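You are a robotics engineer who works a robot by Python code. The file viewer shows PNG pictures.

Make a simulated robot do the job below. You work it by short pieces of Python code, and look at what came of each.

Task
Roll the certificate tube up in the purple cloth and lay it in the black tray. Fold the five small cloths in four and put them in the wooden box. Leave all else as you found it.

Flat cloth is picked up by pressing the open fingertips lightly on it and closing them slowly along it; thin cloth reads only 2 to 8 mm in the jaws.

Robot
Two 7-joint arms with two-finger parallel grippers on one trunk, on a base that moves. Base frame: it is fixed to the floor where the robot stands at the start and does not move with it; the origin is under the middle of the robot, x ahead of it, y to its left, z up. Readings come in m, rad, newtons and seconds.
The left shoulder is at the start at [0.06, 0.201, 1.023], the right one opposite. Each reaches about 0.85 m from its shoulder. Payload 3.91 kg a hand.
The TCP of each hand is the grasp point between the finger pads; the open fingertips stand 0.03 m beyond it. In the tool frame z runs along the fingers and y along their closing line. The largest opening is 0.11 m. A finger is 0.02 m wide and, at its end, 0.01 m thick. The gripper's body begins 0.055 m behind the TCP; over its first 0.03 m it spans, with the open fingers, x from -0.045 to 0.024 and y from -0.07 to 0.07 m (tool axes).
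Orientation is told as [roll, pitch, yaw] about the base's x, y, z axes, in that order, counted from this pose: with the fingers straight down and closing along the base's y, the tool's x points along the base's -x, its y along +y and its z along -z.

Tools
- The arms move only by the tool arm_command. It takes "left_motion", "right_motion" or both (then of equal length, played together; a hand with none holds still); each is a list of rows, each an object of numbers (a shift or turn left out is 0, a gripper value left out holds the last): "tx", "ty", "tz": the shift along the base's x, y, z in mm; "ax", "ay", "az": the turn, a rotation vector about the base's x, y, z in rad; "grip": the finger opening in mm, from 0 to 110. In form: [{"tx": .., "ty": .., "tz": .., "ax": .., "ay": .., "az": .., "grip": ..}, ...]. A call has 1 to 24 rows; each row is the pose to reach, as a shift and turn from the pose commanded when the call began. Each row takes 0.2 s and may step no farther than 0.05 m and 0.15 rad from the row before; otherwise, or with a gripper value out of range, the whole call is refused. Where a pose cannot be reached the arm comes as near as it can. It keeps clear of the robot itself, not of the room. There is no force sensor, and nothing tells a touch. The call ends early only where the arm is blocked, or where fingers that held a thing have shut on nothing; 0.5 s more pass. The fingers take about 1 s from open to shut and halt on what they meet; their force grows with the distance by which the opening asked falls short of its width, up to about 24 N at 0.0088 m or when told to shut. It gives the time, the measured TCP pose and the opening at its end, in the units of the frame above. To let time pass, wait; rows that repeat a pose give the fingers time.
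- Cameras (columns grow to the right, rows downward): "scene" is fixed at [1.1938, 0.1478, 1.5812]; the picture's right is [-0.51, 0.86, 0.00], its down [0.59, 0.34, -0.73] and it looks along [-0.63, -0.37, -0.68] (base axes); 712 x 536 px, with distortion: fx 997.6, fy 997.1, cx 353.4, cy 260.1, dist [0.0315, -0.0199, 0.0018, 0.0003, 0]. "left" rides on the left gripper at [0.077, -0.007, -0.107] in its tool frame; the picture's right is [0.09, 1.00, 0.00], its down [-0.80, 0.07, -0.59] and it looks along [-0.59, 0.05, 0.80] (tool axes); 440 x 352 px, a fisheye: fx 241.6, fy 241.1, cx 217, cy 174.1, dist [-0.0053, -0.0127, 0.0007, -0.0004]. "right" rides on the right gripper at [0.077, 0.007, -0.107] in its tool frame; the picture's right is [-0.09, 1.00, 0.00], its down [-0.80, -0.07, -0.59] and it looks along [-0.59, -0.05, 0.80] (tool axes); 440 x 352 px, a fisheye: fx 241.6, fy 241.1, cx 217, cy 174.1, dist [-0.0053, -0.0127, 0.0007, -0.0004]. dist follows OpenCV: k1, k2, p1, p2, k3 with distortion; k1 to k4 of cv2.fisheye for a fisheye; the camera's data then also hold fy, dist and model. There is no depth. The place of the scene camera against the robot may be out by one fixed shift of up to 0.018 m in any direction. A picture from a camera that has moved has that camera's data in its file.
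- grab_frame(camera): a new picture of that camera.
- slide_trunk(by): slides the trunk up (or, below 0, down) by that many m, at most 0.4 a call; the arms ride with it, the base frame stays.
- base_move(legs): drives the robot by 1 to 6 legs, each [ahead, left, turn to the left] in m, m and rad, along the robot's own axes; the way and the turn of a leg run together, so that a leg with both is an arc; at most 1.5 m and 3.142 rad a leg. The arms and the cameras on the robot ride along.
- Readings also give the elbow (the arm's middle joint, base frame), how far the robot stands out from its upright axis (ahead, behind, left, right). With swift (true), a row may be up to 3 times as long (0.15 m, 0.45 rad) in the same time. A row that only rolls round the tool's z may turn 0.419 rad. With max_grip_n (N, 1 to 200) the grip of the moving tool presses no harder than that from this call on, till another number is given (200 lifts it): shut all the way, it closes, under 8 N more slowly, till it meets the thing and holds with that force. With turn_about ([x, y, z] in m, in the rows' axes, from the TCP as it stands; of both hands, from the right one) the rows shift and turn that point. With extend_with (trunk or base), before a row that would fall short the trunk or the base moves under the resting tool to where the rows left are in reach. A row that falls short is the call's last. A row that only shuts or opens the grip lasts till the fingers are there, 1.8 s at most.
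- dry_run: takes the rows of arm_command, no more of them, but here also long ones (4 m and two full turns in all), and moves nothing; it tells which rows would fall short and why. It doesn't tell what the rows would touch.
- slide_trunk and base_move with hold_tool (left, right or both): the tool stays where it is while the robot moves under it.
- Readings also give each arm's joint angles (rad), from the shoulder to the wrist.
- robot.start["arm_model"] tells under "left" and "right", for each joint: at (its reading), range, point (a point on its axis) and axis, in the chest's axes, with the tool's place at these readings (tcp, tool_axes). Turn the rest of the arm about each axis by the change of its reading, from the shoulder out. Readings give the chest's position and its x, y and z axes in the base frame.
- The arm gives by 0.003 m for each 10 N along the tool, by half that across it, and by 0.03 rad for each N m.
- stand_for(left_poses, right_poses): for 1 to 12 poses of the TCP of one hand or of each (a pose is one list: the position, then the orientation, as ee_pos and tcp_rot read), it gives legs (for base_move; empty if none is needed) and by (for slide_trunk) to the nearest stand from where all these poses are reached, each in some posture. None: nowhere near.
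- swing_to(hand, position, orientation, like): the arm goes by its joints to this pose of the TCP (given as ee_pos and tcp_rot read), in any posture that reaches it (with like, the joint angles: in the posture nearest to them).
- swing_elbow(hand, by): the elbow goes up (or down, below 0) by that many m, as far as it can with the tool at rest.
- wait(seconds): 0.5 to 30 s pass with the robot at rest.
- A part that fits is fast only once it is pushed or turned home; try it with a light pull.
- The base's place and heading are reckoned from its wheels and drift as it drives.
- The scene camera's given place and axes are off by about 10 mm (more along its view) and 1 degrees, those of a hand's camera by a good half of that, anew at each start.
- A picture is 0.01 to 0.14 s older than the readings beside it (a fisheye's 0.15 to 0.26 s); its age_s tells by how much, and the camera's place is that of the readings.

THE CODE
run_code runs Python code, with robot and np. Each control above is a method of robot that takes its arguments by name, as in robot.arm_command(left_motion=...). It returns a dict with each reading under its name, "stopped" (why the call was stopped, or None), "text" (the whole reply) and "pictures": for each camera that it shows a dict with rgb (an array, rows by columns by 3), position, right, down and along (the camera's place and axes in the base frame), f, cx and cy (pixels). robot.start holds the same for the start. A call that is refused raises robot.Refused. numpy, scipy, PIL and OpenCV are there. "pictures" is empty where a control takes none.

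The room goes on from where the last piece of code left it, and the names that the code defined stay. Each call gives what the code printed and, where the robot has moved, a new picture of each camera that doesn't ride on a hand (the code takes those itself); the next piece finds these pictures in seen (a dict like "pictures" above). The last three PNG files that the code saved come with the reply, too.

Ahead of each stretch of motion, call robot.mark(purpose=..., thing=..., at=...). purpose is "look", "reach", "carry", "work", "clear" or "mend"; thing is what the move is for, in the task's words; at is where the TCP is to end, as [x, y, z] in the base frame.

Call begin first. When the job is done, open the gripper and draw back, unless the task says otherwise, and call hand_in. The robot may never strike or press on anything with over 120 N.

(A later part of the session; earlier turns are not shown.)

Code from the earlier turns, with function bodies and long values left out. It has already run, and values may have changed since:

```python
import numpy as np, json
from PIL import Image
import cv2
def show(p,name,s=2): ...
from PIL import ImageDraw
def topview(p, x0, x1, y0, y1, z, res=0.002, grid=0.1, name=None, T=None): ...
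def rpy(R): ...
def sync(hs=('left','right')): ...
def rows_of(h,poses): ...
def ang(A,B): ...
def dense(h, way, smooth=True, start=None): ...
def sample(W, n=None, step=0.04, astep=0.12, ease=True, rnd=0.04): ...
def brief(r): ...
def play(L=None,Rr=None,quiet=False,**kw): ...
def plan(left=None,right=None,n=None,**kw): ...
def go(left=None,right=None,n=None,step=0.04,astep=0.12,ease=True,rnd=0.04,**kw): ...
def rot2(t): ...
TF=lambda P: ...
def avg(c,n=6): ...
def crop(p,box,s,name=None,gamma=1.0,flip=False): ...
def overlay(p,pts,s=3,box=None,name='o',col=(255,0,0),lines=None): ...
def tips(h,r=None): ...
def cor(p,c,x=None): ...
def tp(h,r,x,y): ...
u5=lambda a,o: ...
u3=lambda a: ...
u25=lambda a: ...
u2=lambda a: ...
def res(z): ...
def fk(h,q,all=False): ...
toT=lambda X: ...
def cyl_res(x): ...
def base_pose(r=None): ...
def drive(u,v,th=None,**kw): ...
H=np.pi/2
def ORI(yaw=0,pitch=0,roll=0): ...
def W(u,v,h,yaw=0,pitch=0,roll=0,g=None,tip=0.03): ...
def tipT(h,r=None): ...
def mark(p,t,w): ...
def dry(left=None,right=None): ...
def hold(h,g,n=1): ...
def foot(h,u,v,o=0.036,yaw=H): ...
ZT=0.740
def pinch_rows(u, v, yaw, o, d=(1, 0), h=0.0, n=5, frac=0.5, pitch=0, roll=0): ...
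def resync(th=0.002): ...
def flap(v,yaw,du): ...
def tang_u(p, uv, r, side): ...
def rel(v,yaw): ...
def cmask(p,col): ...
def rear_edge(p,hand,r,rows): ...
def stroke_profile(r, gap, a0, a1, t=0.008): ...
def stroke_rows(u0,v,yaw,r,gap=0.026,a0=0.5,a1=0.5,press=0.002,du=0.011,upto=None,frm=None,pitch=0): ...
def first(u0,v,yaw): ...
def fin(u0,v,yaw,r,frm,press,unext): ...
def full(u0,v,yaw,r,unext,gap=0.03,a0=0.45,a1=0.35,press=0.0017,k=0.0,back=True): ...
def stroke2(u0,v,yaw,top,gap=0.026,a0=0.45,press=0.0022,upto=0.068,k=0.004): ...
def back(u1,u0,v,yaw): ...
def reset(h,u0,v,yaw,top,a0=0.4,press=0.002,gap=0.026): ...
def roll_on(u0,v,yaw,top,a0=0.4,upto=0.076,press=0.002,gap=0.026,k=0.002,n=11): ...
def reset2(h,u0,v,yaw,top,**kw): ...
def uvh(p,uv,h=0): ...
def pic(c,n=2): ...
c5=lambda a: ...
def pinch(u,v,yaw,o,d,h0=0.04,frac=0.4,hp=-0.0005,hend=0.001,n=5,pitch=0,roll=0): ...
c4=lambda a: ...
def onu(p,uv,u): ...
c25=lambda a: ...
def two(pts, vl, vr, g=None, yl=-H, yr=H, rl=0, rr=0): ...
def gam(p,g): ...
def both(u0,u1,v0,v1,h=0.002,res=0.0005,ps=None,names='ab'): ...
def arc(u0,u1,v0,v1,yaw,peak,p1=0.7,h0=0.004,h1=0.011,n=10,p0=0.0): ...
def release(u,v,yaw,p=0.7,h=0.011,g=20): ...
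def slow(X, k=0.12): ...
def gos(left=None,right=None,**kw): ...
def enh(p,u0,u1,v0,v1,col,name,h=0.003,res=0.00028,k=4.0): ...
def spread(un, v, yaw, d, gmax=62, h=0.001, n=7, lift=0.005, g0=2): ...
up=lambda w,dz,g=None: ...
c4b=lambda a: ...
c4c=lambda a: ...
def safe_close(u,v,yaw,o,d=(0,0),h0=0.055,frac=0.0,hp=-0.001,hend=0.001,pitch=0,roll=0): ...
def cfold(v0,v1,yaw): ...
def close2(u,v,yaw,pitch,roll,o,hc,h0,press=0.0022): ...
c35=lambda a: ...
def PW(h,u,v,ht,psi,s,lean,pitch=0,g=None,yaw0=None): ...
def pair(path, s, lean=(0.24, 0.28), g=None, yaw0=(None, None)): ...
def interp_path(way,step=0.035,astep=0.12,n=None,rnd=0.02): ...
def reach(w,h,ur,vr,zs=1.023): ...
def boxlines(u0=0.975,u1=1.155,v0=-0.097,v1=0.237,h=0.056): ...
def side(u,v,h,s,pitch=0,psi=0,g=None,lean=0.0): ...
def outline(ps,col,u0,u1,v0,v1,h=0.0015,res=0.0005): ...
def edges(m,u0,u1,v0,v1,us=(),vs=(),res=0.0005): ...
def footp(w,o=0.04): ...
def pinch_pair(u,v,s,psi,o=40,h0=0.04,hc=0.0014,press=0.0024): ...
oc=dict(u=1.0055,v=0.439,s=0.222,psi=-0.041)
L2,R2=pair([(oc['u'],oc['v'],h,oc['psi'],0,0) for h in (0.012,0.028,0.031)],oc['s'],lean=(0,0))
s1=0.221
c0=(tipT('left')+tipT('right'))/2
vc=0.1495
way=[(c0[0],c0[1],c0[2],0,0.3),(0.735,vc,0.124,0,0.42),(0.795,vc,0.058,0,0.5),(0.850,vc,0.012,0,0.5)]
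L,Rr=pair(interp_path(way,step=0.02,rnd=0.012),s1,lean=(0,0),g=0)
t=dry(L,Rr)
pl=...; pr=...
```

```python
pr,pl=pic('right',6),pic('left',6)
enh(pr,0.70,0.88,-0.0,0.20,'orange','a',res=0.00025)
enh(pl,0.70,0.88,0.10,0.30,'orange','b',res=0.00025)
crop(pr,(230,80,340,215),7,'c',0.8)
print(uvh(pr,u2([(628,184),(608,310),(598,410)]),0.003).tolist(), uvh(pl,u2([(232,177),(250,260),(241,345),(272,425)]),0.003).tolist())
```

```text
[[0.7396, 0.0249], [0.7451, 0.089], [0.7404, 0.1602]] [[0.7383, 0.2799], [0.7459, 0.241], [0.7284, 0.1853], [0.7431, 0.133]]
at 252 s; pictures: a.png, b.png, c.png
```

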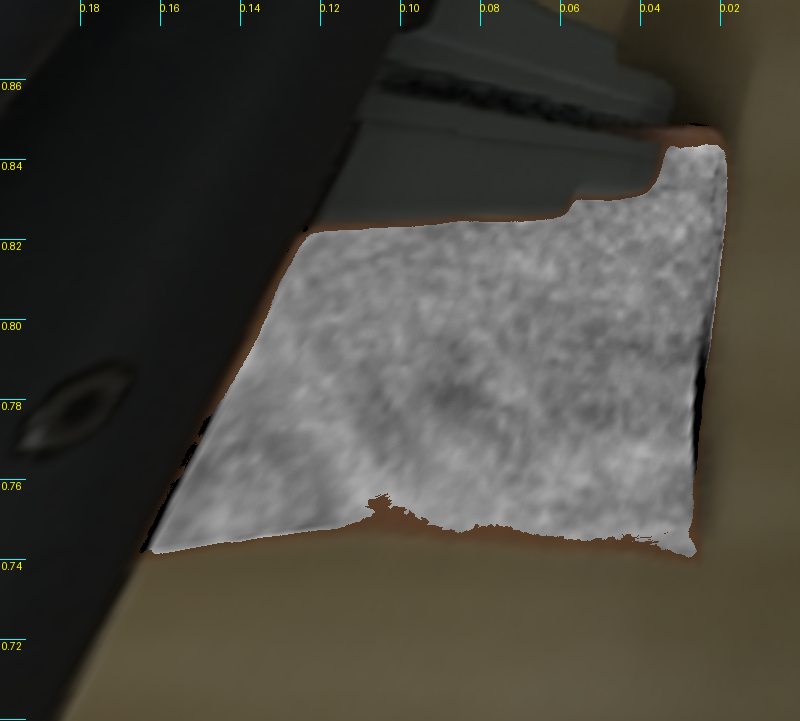

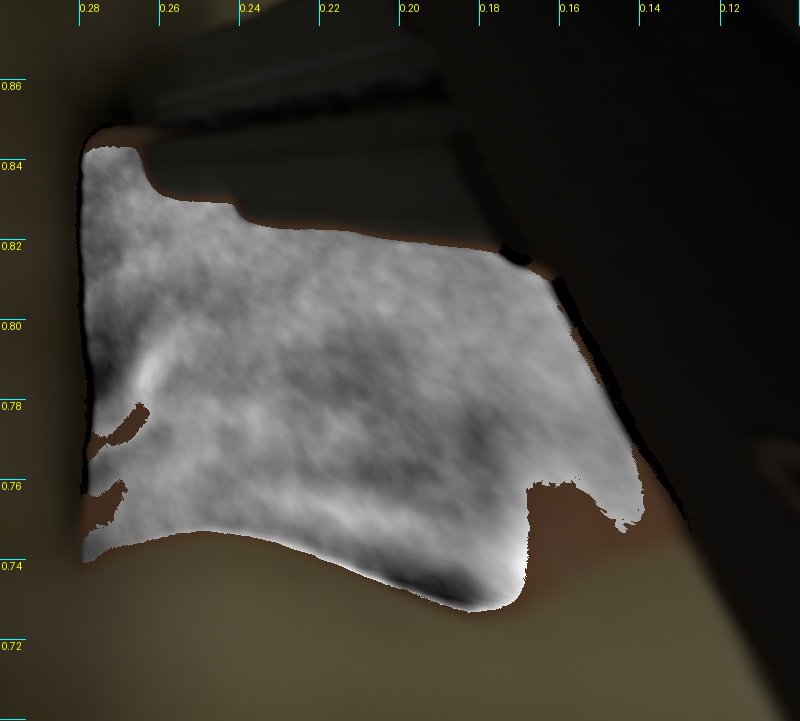

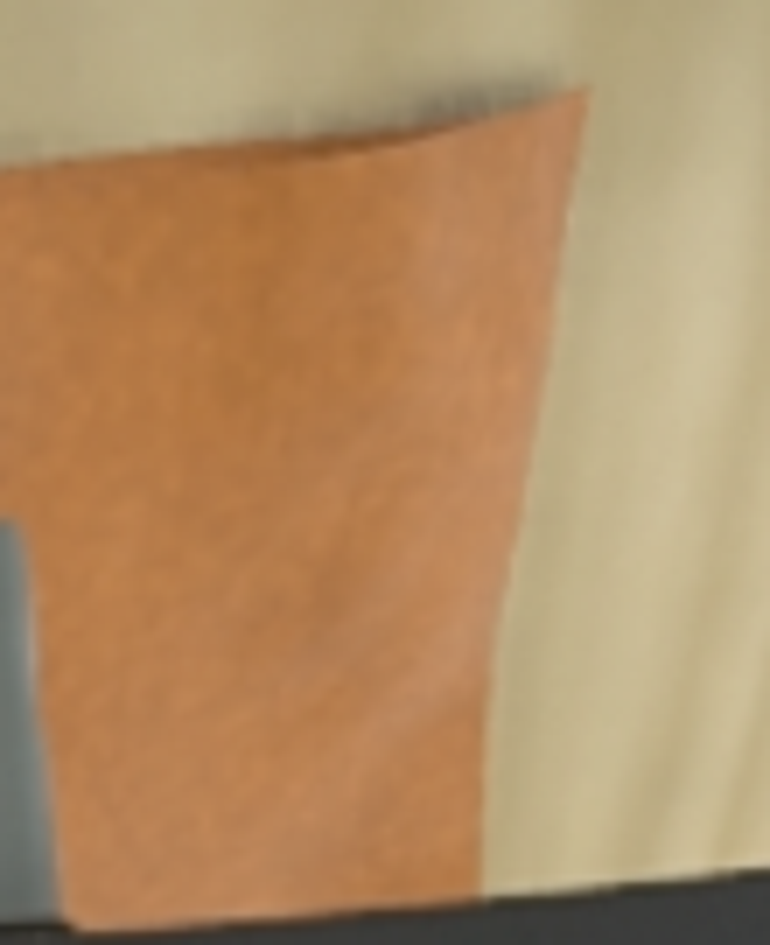

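```python
pr,pl=pic('right',12),pic('left',12)
def stretch(p,box,s,name,ch=None,lo=None,hi=None):
    a=p['rgb'][box[1]:box[3],box[0]:box[2]].astype(np.float32)
    a=cv2.resize(a,None,fx=s,fy=s,interpolation=cv2.INTER_CUBIC)
    g=a.mean(2) if ch is None else a[...,ch]
    lo=np.percentile(g,1) if lo is None else lo; hi=np.percentile(g,75) if hi is None else hi
    Image.fromarray(np.clip((g-lo)/(hi-lo)*255,0,255).astype(np.uint8)).save(name+'.png'); print(lo,hi)
crop(pl,(100,80,200,222),6.5,'a',0.75)
stretch(pl,(100,80,200,222),6.5,'b',ch=1)
stretch(pr,(250,80,340,215),7,'c',ch=1,hi=None)
```

```text
24.909803 101.60635
39.31796 158.33984
at 252 s; pictures: a.png, b.png, c.png
```

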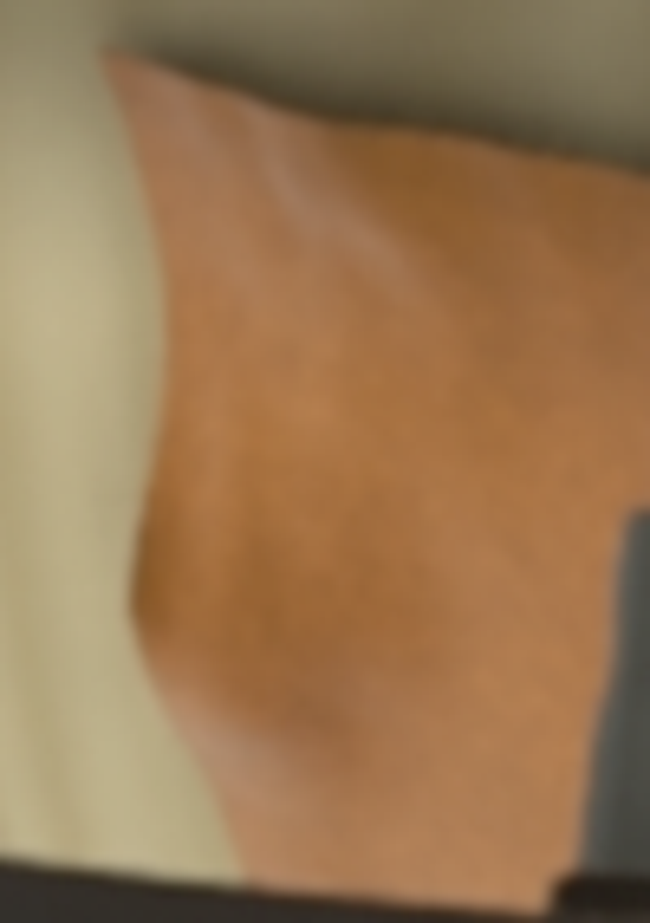

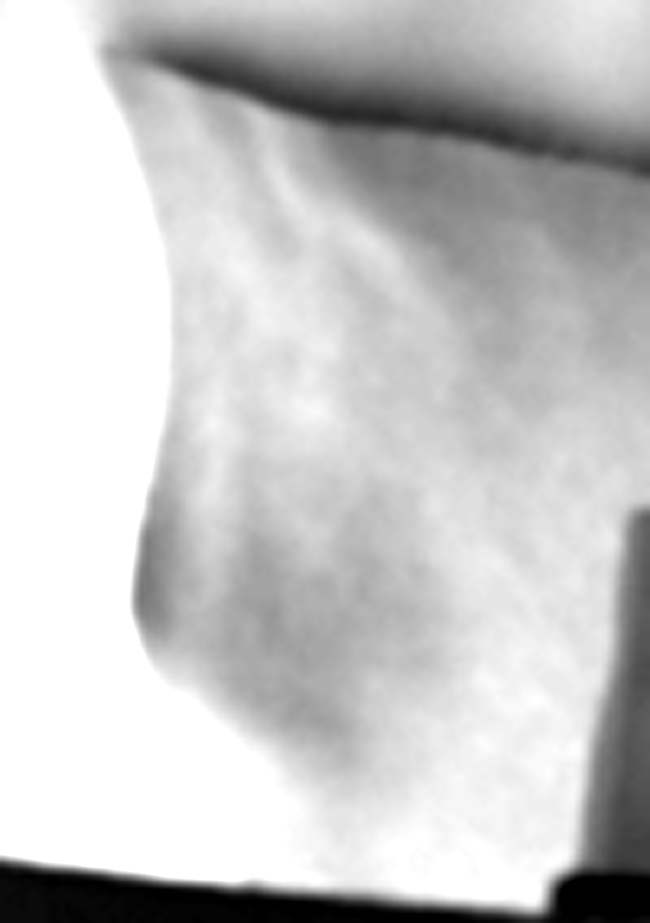

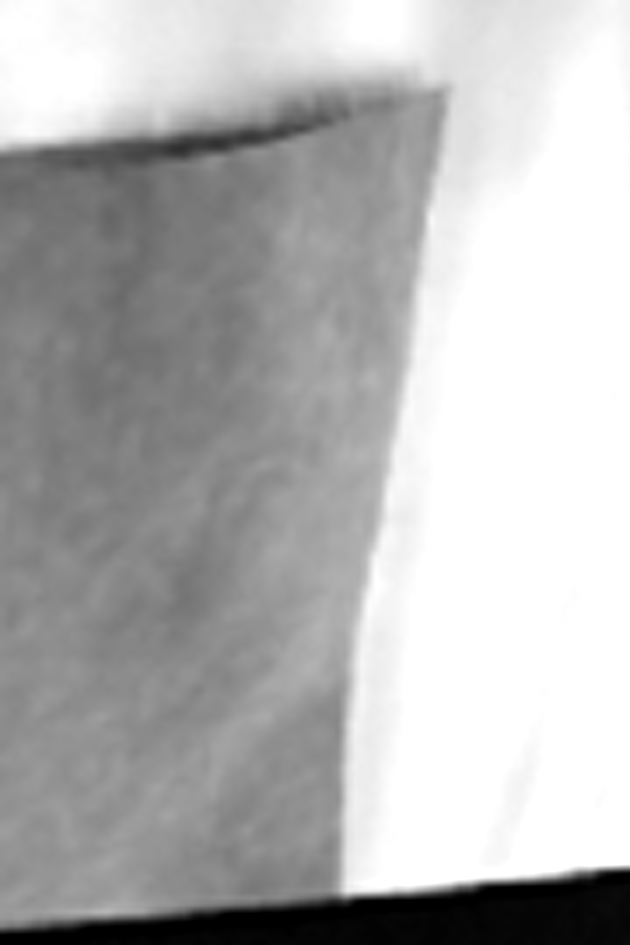

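```python
way=[(0.850,vc,0.012,0,0.5),(0.870,vc,0.016,0,0.42),(0.895,vc,0.016,0,0.36)]
L,Rr=pair(interp_path(way,step=0.015,rnd=0.008),s1,lean=(0,0),g=0)
t=dry(L,Rr); print(t[:200])
if 'every row' in t:
    mark('work','orange cloth',Rr[-1])
    r=play(slow(L),slow(Rr))
    pr,pl=pic('right',8),pic('left',8)
    crop(pl,(100,80,240,222),6,'a',0.75); crop(pr,(195,80,340,215),6,'b',0.8)
    B=(0.70,0.93,-0.02,0.32)
    for m in outline((pr,pl),'orange',*B,h=0.003): print(edges(m,*B,vs=(0.035,0.06,0.09,0.12,0.15,0.18,0.21,0.24,0.27)))
```

```text
every row is in reach
t=254.0 stop=None
 left: [0.8011 0.4964 0.7842] rpy [-0.361 -0.003 -1.295] open 2.3 err [0.2 0.3 0.1]
 right: [0.8608 0.2839 0.7836] rpy [ 0.361 -0.002  1.847] open 2.3 err [-0.2  0.5 -0.5]
{'v0.035': (0.7902, 0.8888), 'v0.060': (0.7892, 0.8728), 'v0.090': (0.7848, 0.8708), 'v0.120': (0.7828, 0.8688), 'v0.150': (0.7878, 0.7968)}
{'v0.150': (0.7878, 0.8328), 'v0.180': (0.7888, 0.8642), 'v0.210': (0.7898, 0.8682), 'v0.240': (0.7908, 0.8742), 'v0.270': (0.7878, 0.8883)}
at 254 s; pictures: scene, a.png, b.png
```

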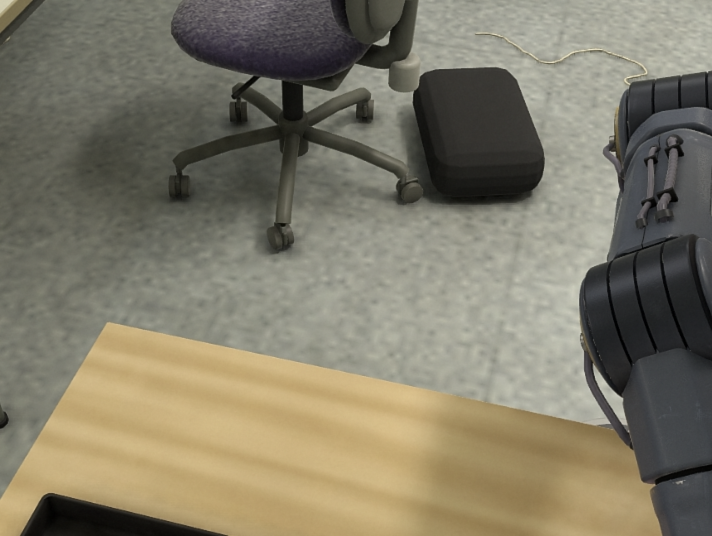

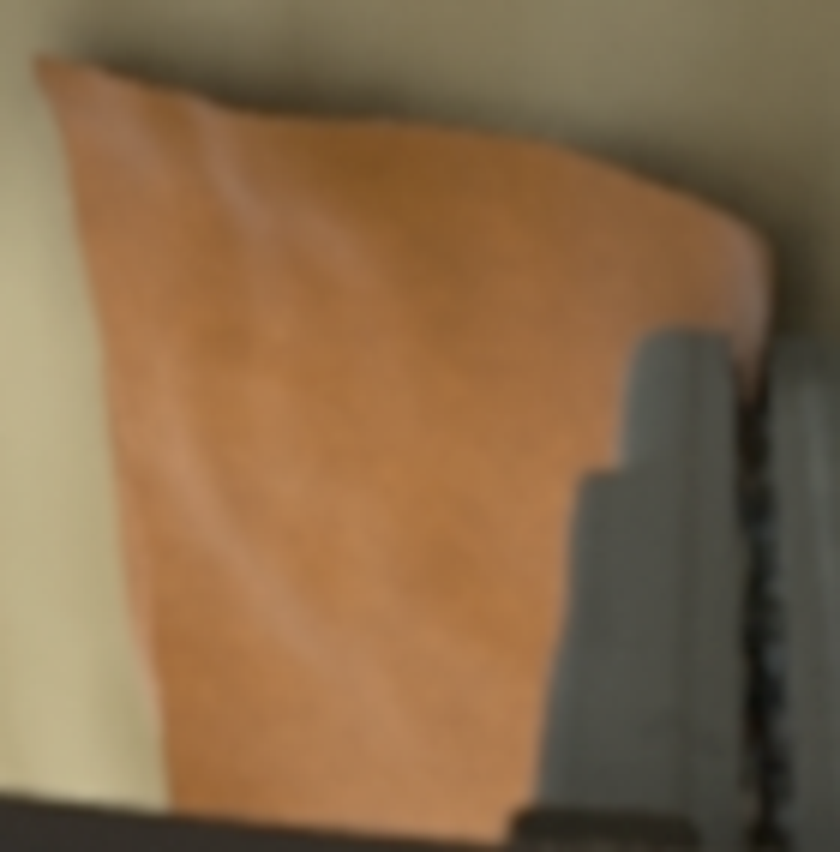

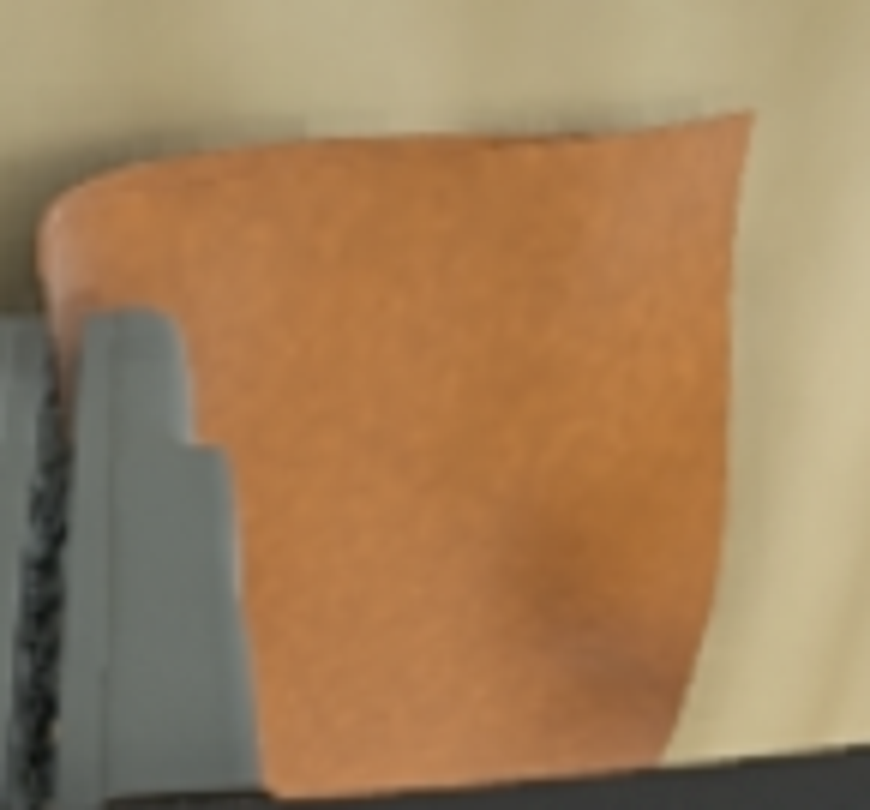

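```python
wayA=[(0.895,vc,0.016,0,0.36),(0.81,vc,0.122,0,0.3),(0.76,vc,0.148,0,0.27),(0.655,vc,0.143,0,0.25)]
wayB=[(0.655,vc,0.143,0,0.25),(0.672,vc,0.132,0,0.25),(0.778,vc,0.102,0,0.33),(0.815,vc,0.062,0,0.42),(0.862,vc,0.012,0,0.47)]
pa=interp_path(wayA,step=0.035,rnd=0.02); pb=interp_path(wayB,step=0.022,rnd=0.015)
La,Ra=pair(pa,s1,lean=(0,0),g=0); Lb,Rb=pair(pb,s1,lean=(0,0),g=0)
t=dry(La+Lb[:24-len(La)],Ra+Rb[:24-len(La)]); print(len(La),len(Lb),t[:200])
if 'every row' in t:
    mark('mend','orange cloth',Rb[-1])
    r=play(La,Ra,quiet=True)
    r=play(slow(Lb),slow(Rb))
    pr,pl=pic('right',8),pic('left',8)
    crop(pl,(100,80,240,222),6,'a',0.75); crop(pr,(195,80,340,215),6,'b',0.8)
    B=(0.70,0.93,-0.02,0.32)
    for m in outline((pr,pl),'orange',*B,h=0.003): print(edges(m,*B,vs=(0.035,0.06,0.09,0.12,0.15,0.18,0.21,0.24,0.27)))
```

```text
10 13 every row is in reach
t=259.8 stop=None
 left: [0.7722 0.4886 0.7781] rpy [-0.468  0.    -1.295] open 2.3 err [ 0.1  0.6 -0.6]
 right: [0.832  0.276  0.7786] rpy [0.468 0.    1.847] open 2.3 err [-0.1  0.7 -0.1]
{'v0.035': (0.7523, 0.8508), 'v0.060': (0.7543, 0.8388), 'v0.090': (0.7563, 0.8372), 'v0.120': (0.7818, 0.8352), 'v0.150': (0.7538, 0.7743)}
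{'v0.150': (0.7683, 0.8018), 'v0.180': (0.7608, 0.8308), 'v0.210': (0.7533, 0.8348), 'v0.240': (0.7558, 0.8388), 'v0.270': (0.7538, 0.8562)}
at 260 s; pictures: scene, a.png, b.png
```

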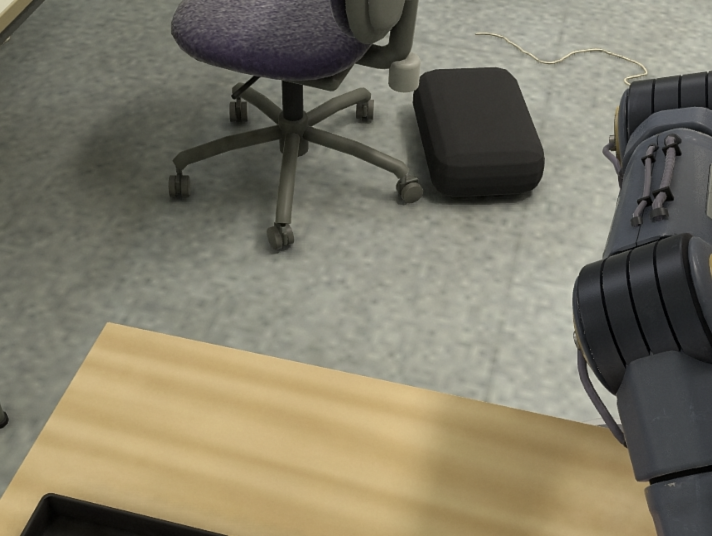

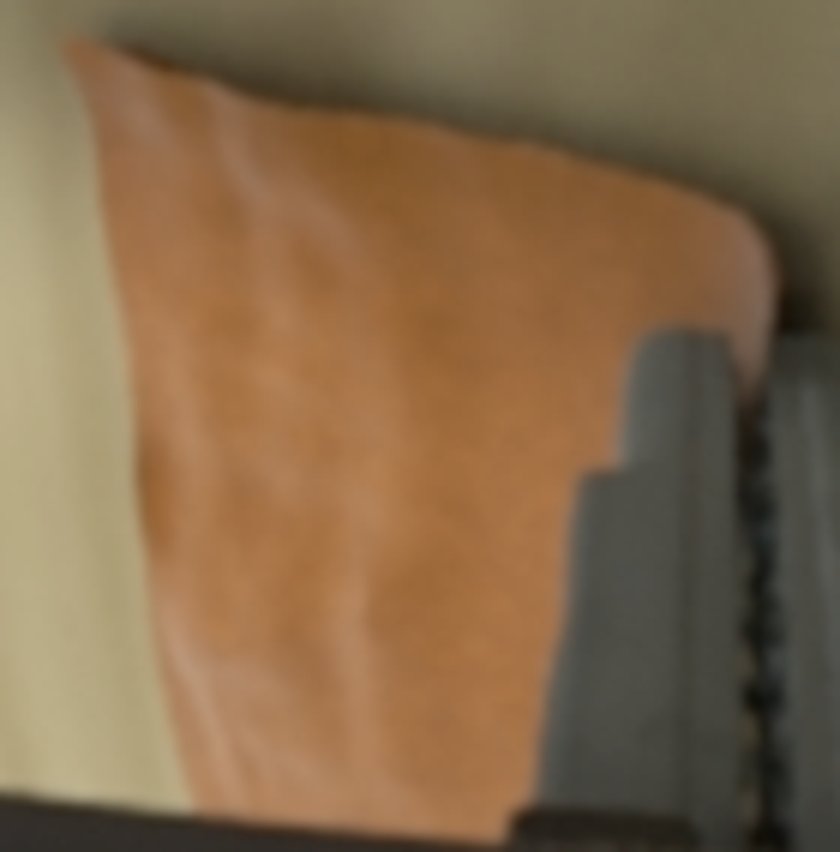

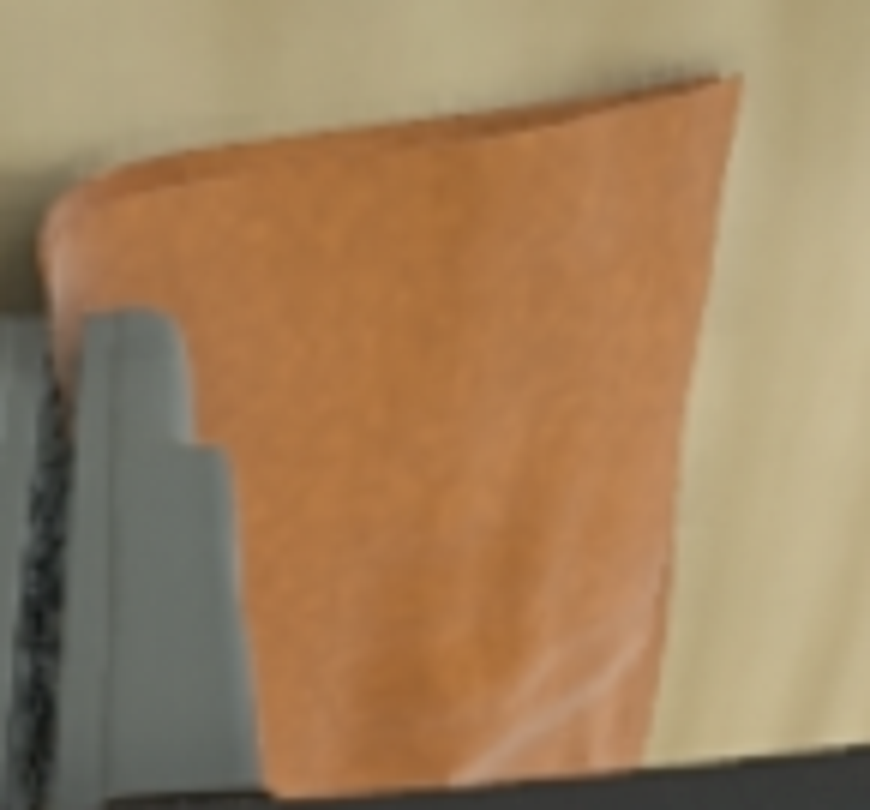

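```python
pr,pl=pic('right',12),pic('left',12)
def enh2(p,u0,u1,v0,v1,name,h=0.003,res=0.0002,lo=None,hi=None,ch=1):
    I=np.array(topview(p,u0,u1,v0,v1,ZT+h,res=res,grid=None,T=TF)).astype(float)
    g=I.mean(2) if ch is None else I[...,ch]
    a=I/ (I.sum(2,keepdims=True)+1)
    med=np.median(g[g>20])
    lo=lo or med*0.72; hi=hi or med*1.3
    J=Image.fromarray(np.clip((g-lo)/(hi-lo)*255,0,255).astype(np.uint8)).convert('RGB'); d=ImageDraw.Draw(J,'RGBA')
    for x in np.arange(np.ceil(u0/0.01)*0.01,u1,0.01): y=(u1-x)/res; d.line([(0,y),(25,y)],fill=(0,255,255,255)); d.text((27,y-5),f'{x:.2f}',fill=(255,0,0,255))
    for y in np.arange(np.ceil(v0/0.02)*0.02,v1,0.02): x=(v1-y)/res; d.line([(x,0),(x,25)],fill=(0,255,255,255)); d.text((x,27),f'{y:.2f}',fill=(255,0,0,255))
    J.save(name+'.png')
enh2(pr,0.74,0.83,0.01,0.19,'a',ch=2); enh2(pl,0.74,0.83,0.11,0.29,'b',ch=2)
topview(pr,0.74,0.83,0.01,0.19,ZT+0.003,res=0.0002,grid=None,T=TF,name='c')
```

```text
at 260 s; pictures: a.png, b.png, c.png
```

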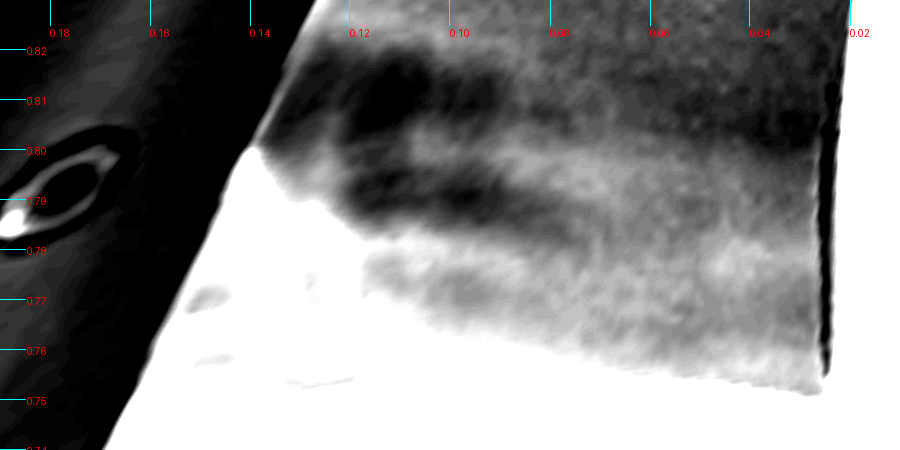

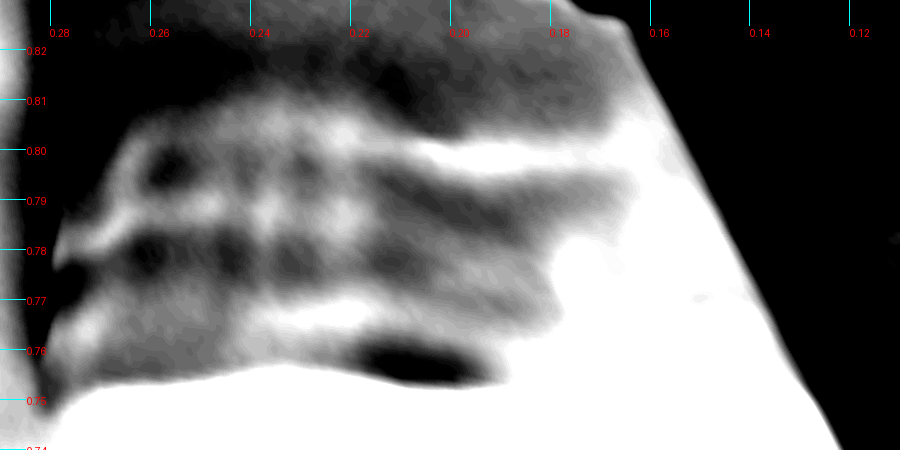

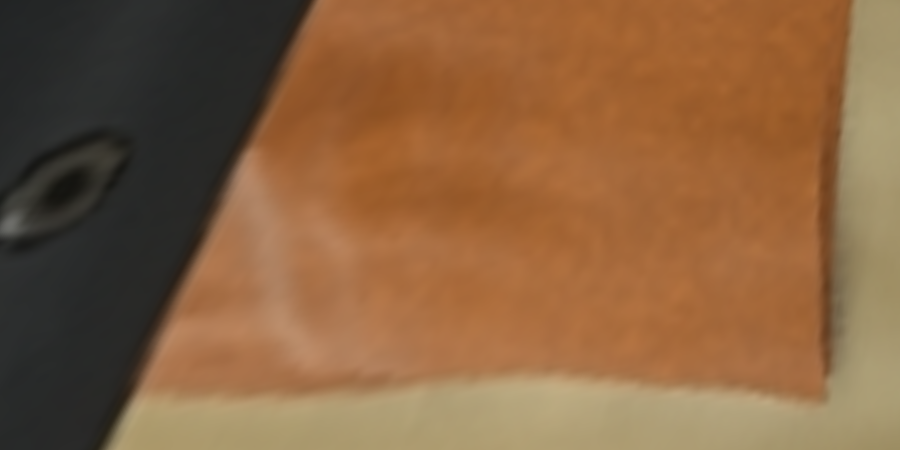

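```python
def P2(u,v,h,psi,s,lean,pitch,g): 
    ll,lr=lean if isinstance(lean,tuple) else (lean,lean)
    return PW('left',u,v,h,psi,s,ll,pitch,g),PW('right',u,v,h,psi,s,lr,pitch,g)
def rel_rows(u,v,h,pitch,s,sg,lean=(0,0),psi=0):
    # let go of a draped fold; sg=+1: the fold lies toward +u
    return pair([(u,v,h+0.001,psi,pitch,18),(u+sg*0.001,v,h+0.002,psi,pitch,18),(u+sg*0.006,v,h+0.006,psi,pitch,18),(u+sg*0.016,v,h+0.018,psi,pitch,18)],s,lean=lean)
L0,R0_=rel_rows(0.862,vc,0.012,0.47,s1,+1)
mark('clear','orange cloth',R0_[-1])
r=play(L0,R0_,quiet=True)
ws=[P2(0.875,vc,0.055,-0.1,0.215,0.03,0.38,22),P2(0.845,vc,0.065,-0.6,0.18,0.13,0.22,30),P2(0.825,vc,0.06,-1.1,0.145,0.22,0.09,36),P2(0.817,vc,0.045,-H,0.118,0.3,0,40)]
L,Rr=plan([w[0] for w in ws],[w[1] for w in ws],step=0.04,astep=0.135,rnd=0.02)
t=dry(L,Rr); print(len(L),t[:200])
if 'every row' in t:
    mark('reach','orange cloth',Rr[-1])
    r=play(slow(L),slow(Rr))
    pr,pl=pic('right',10),pic('left',10)
    show(pr,'a',2); show(gam(pl,0.75),'b',2)
    topview(pr,0.73,0.91,0.0,0.30,ZT+0.003,res=0.0003,grid=None,T=TF,name='c')
```

```text
14 every row is in reach
t=264.6 stop=None
 left: [0.8108 0.3848 0.813 ] rpy [-2.000e-03 -3.020e-01 -2.864e+00] open 40.3 err [-0.2  0.6 -0.7]
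 right: [0.6808 0.3481 0.8138] rpy [ 0.    -0.298  0.274] open 40.3 err [0.4 0.8 0.1]
at 265 s; pictures: scene, a.png, b.png, c.png
```

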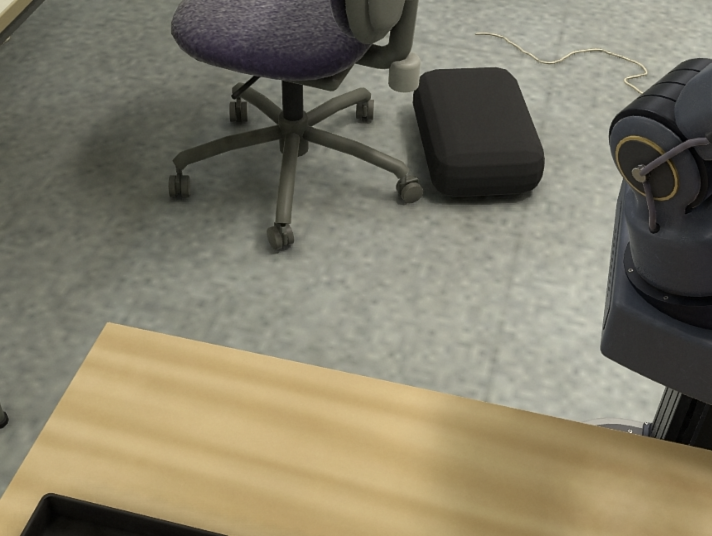

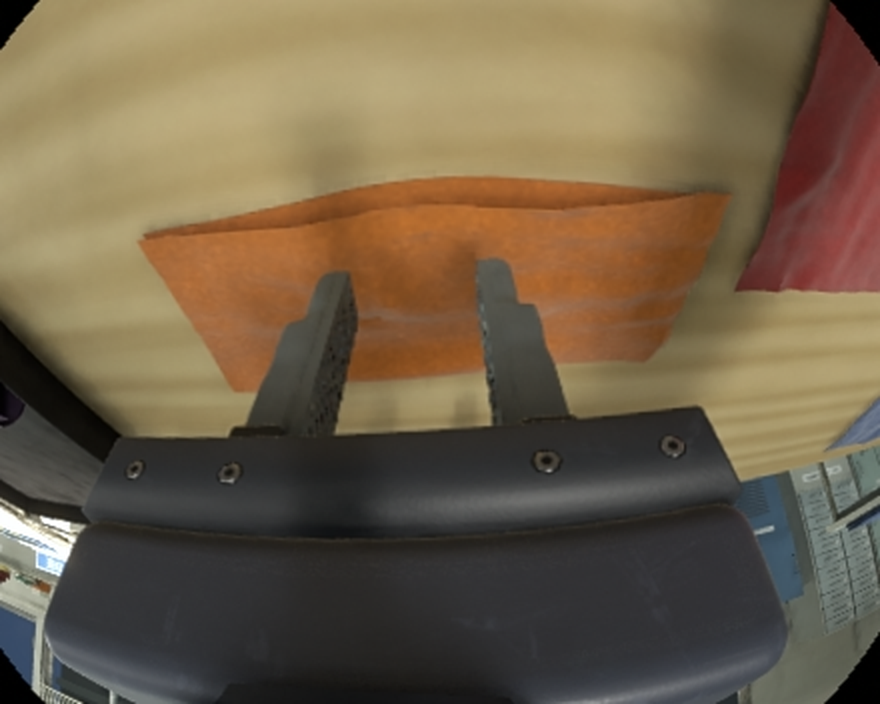

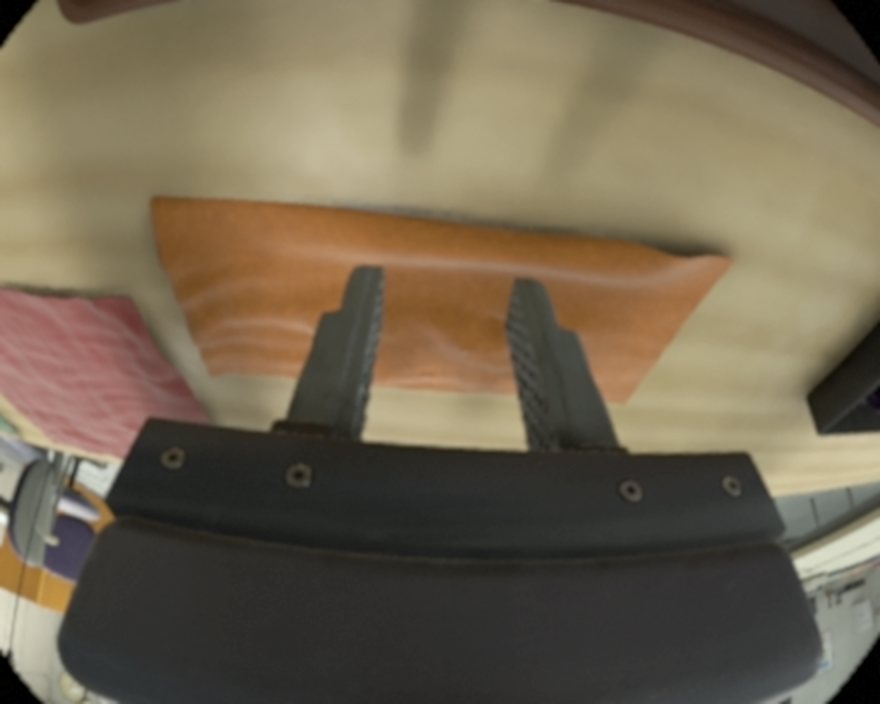

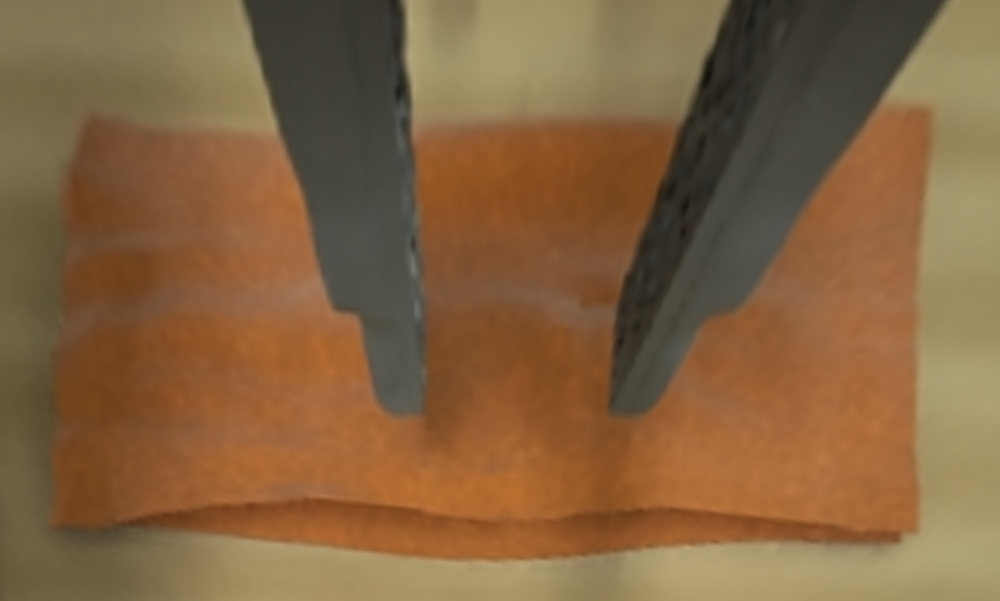

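```python
def tv(p,u0,u1,v0,v1,name,h=0.003,res=0.0003,g=1.0,lines=(),du=0.01,dv=0.02):
    J=topview(gam(p,g) if g!=1 else p,u0,u1,v0,v1,ZT+h,res=res,grid=None,T=TF); d=ImageDraw.Draw(J,'RGBA')
    for x in np.arange(np.ceil(u0/du)*du,u1,du): y=(u1-x)/res; d.line([(0,y),(18,y)],fill=(0,255,255,255)); d.line([(J.width-18,y),(J.width,y)],fill=(0,255,255,255)); d.text((20,y-5),f'{x:.2f}',fill=(255,255,0,255))
    for y in np.arange(np.ceil(v0/dv)*dv,v1,dv): x=(v1-y)/res; d.line([(x,0),(x,18)],fill=(0,255,255,255)); d.text((x,20),f'{y:.2f}',fill=(255,255,0,255))
    for Ln in lines:
        X=toT(np.array(Ln)); d.line([((v1-q[1])/res,(u1-q[0])/res) for q in X],fill=(0,255,0,255))
    J.save(name+'.png')
def f2pose(un,uf,v,h=0.0044,lean=0.3,g=40):
    # un, uf: contact lines of the near and far hand
    a=un+0.0096; b=uf-0.0096
    return P2((a+b)/2,v,h,-H,b-a,lean,0,g)
l,r_=f2pose(0.749,0.862,0.151)
tv(pr,0.73,0.90,0.0,0.30,'a',lines=footp(r_)+footp(l)); tv(pl,0.73,0.90,0.0,0.30,'b',h=0.005,g=0.75,lines=footp(r_)+footp(l))
```

```text
at 265 s; pictures: a.png, b.png
```

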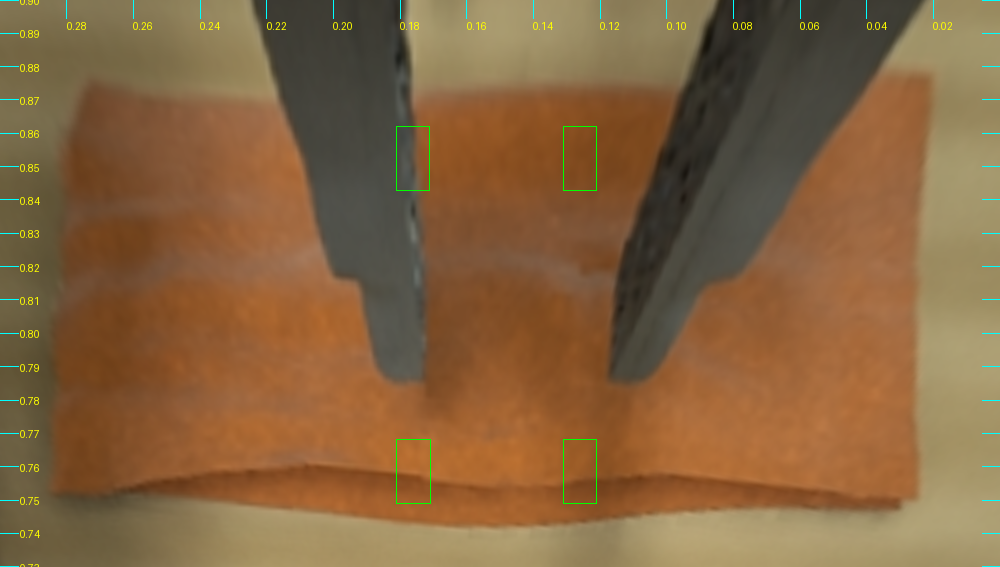

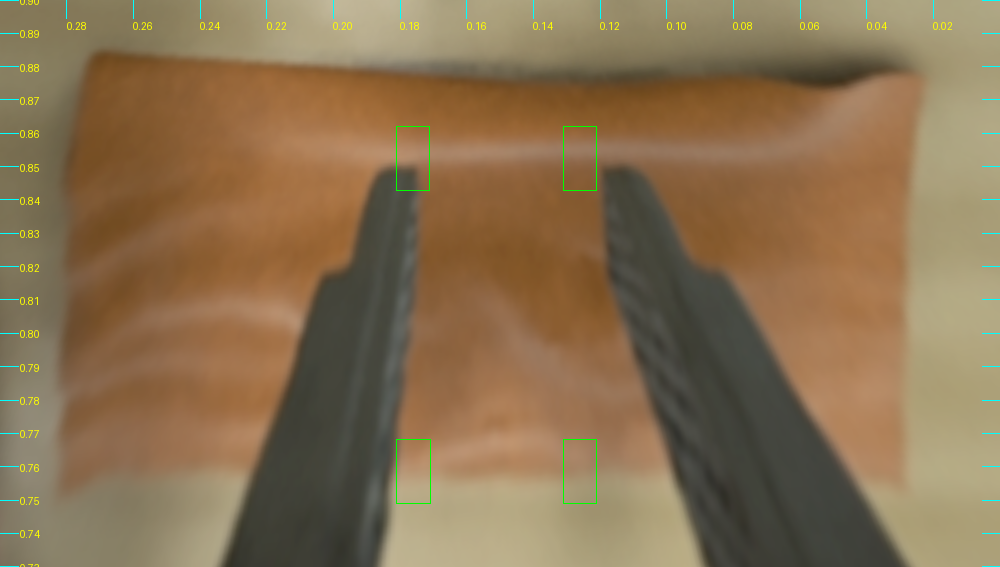

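```python
def f2rows(pn,pf,o=40,h0=0.045,lean=0.3,hcn=0.0044,hcf=0.0052,press=0.0024,lift=(0.012,0.028,0.033)):
    # pn,pf: contact points (u,v) of the near (right) and far (left) hand
    pn=np.array(pn); pf=np.array(pf); d=pf-pn; D=np.linalg.norm(d); c=(pn+pf)/2; psi=np.arctan2(-d[0],d[1]); s=D-2*0.01*np.cos(lean)
    out=[]
    for hand,hc in (('left',hcf),('right',hcn)):
        hs=[h for h in (0.045,0.024) if h<h0-0.01]+[hc+0.007,hc+0.001,hc-press]
        X=[(h,o) for h in hs]+[(hc-press,g) for g in (o*0.78,o*0.56,o*0.34,0,0,0)]+[(hc,0)]+[(h,0) for h in lift]
        out.append([PW(hand,c[0],c[1],h,psi,s,lean,0,g) for h,g in X])
    return out[0],out[1],dict(u=c[0],v=c[1],psi=psi,s=s,lean=lean)
L,Rr,F=f2rows((0.750,0.1515),(0.867,0.1465))
print(F,len(L))
t=dry(L,Rr); print(t[:200])
if 'every row' in t:
    mark('reach','orange cloth',Rr[-4])
    r=play(L,Rr)
    pr,pl=pic('right',6),pic('left',6)
    show(pr,'a',2); show(gam(pl,0.75),'b',2)
```

```text
{'u': np.float64(0.8085), 'v': np.float64(0.149), 'psi': np.float64(-1.6135053825599008), 's': np.float64(0.09800005908986709), 'lean': 0.3} 14
every row is in reach
t=274.3 stop=None
 left: [0.7937 0.3767 0.8012] rpy [ 0.    -0.304 -2.91 ] open 1.9 err [-0.3  0.4 -0.5]
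 right: [0.6813 0.3496 0.8014] rpy [ 0.    -0.3    0.234] open 5.3 err [-0.  -0.  -0.3]
at 274 s; pictures: scene, a.png, b.png
```

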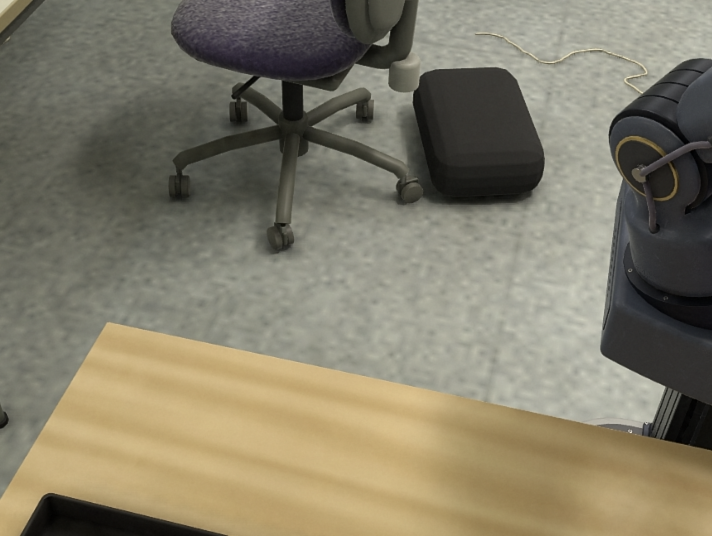

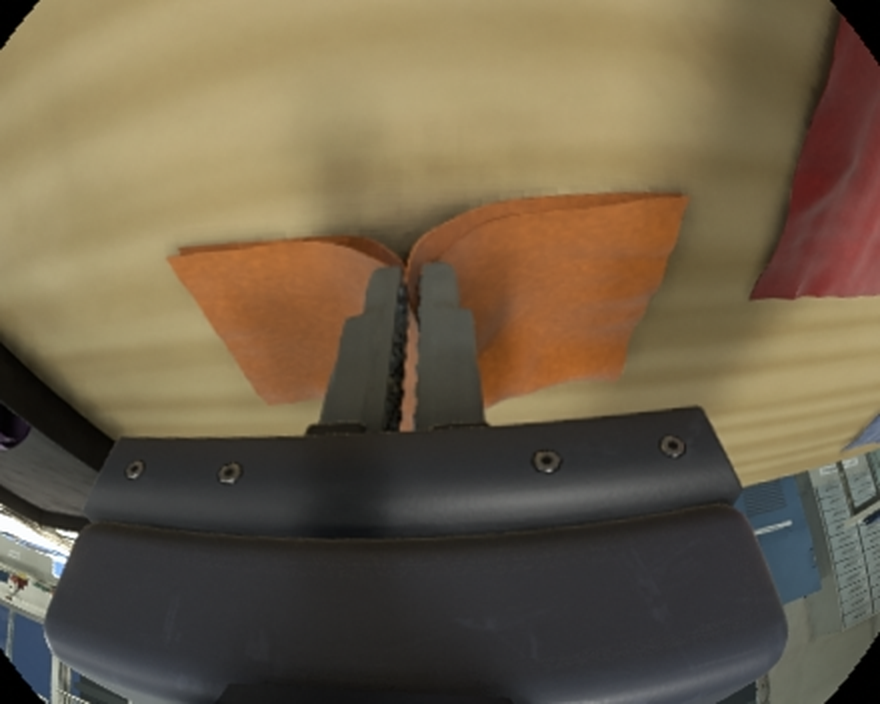

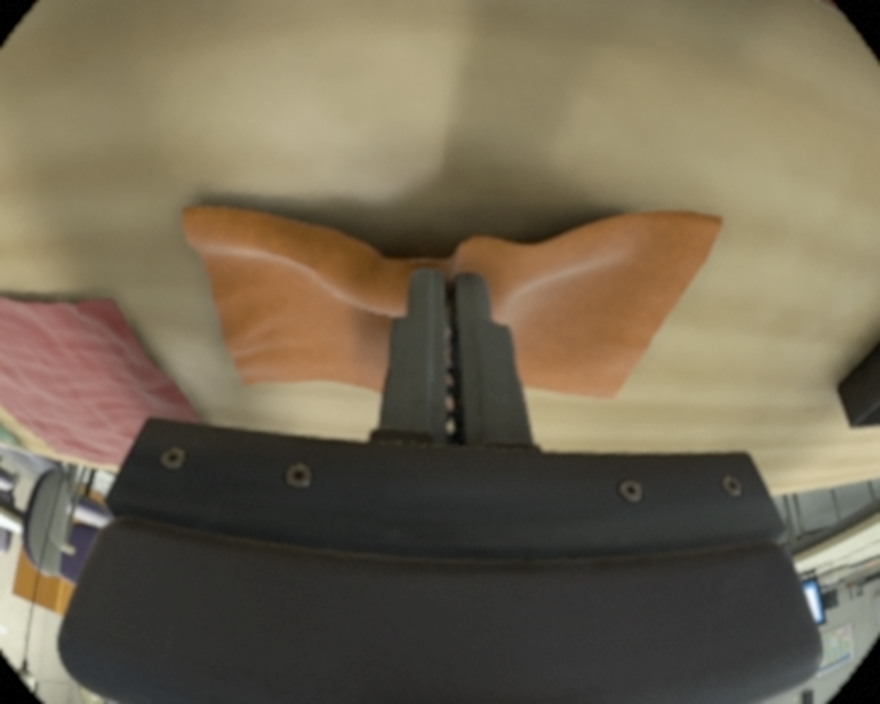

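```python
crop(pl,(150,95,300,190),7,'a',0.6); crop(pr,(140,90,290,215),7,'b',0.8)
```

```text
at 274 s; pictures: a.png, b.png
```

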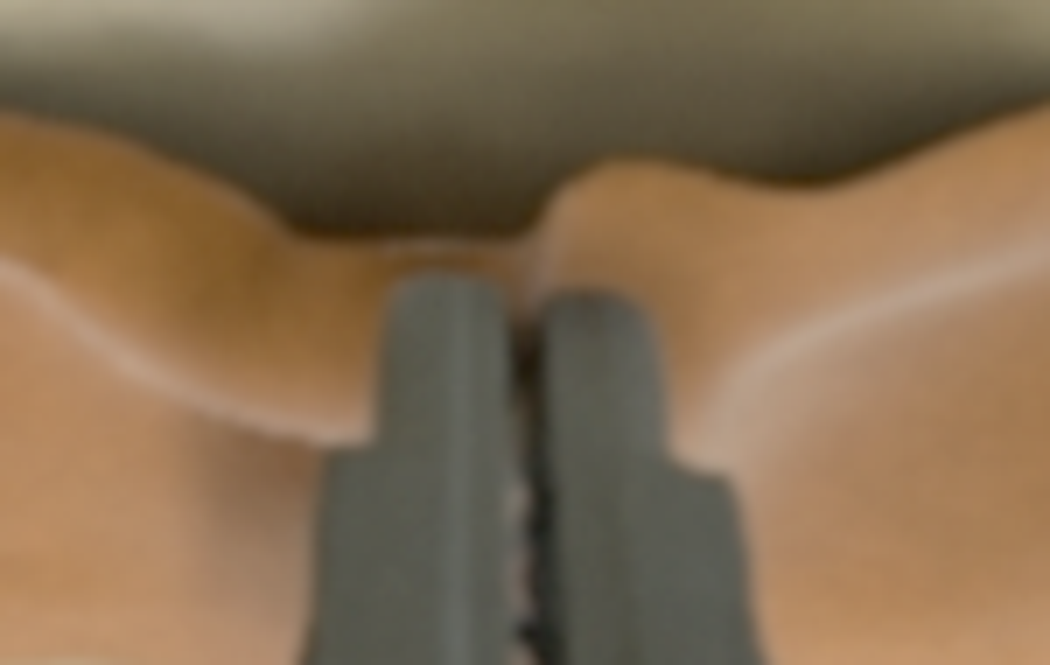

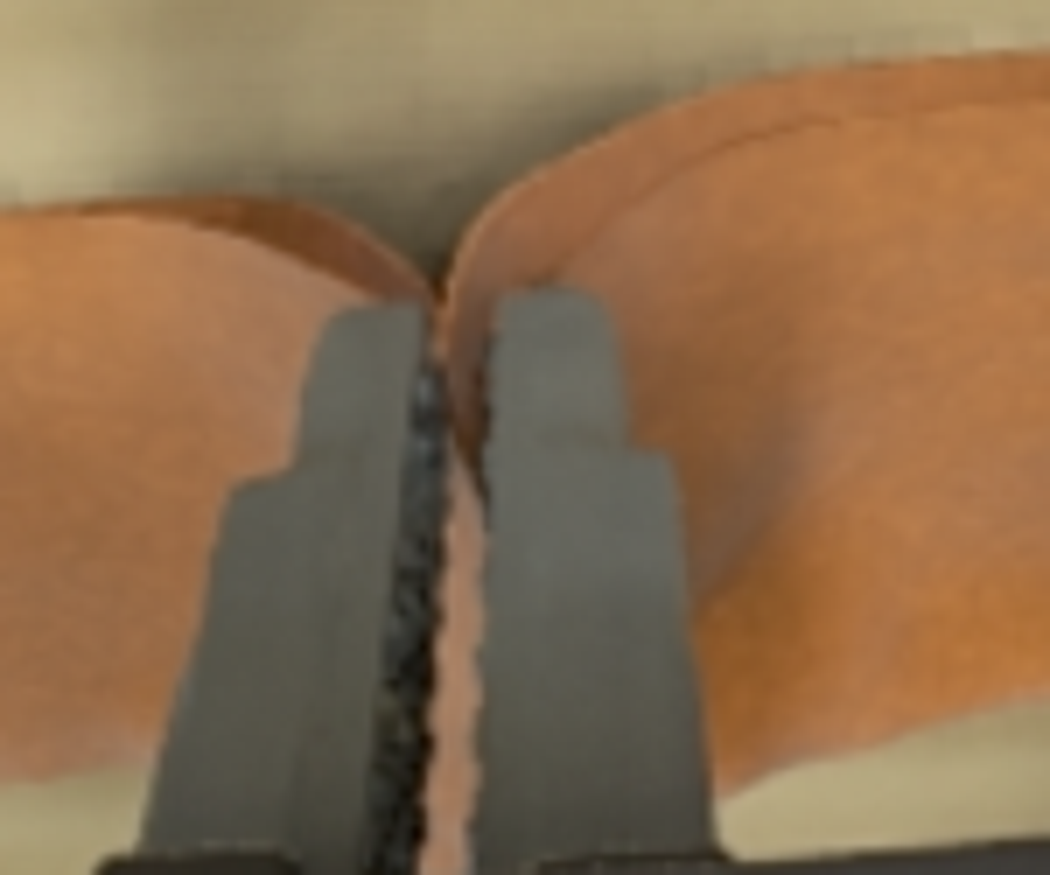

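```python
s2=F['s']-0.001; ln=(0.3,0.3)
way=[(F['u'],F['v'],0.033,F['psi'],0),(F['u'],F['v'],0.125,F['psi'],0),(0.825,0.150,0.165,-1.2,0),(0.90,0.152,0.185,0,-0.35)]
L,Rr=pair(interp_path(way,step=0.035,astep=0.125,rnd=0.025),s2,lean=ln,g=0)
t=dry(L,Rr); print(len(L),t[:200])
if 'every row' in t:
    mark('work','orange cloth',Rr[-1])
    r=play(slow(L),slow(Rr))
    pr,pl=pic('right',4),pic('left',4)
    overlay(pr,None,s=2.5,name='a',lines=boxlines(u1=1.164),col=(0,255,0)); overlay(gam(pl,0.7),None,s=2.5,name='b',lines=boxlines(u1=1.164),col=(0,255,0))
```

```text
17 every row is in reach
t=278.9 stop=None
 left: [0.7995 0.4438 0.9518] rpy [ 0.365 -0.281 -1.401] open 1.9 err [-0.4  0.6 -0.1]
 right: [0.8309 0.3334 0.9523] rpy [-0.366 -0.283  1.949] open 3.0 err [-0.1  0.6  0.4]
at 280 s; pictures: scene, a.png, b.png
```

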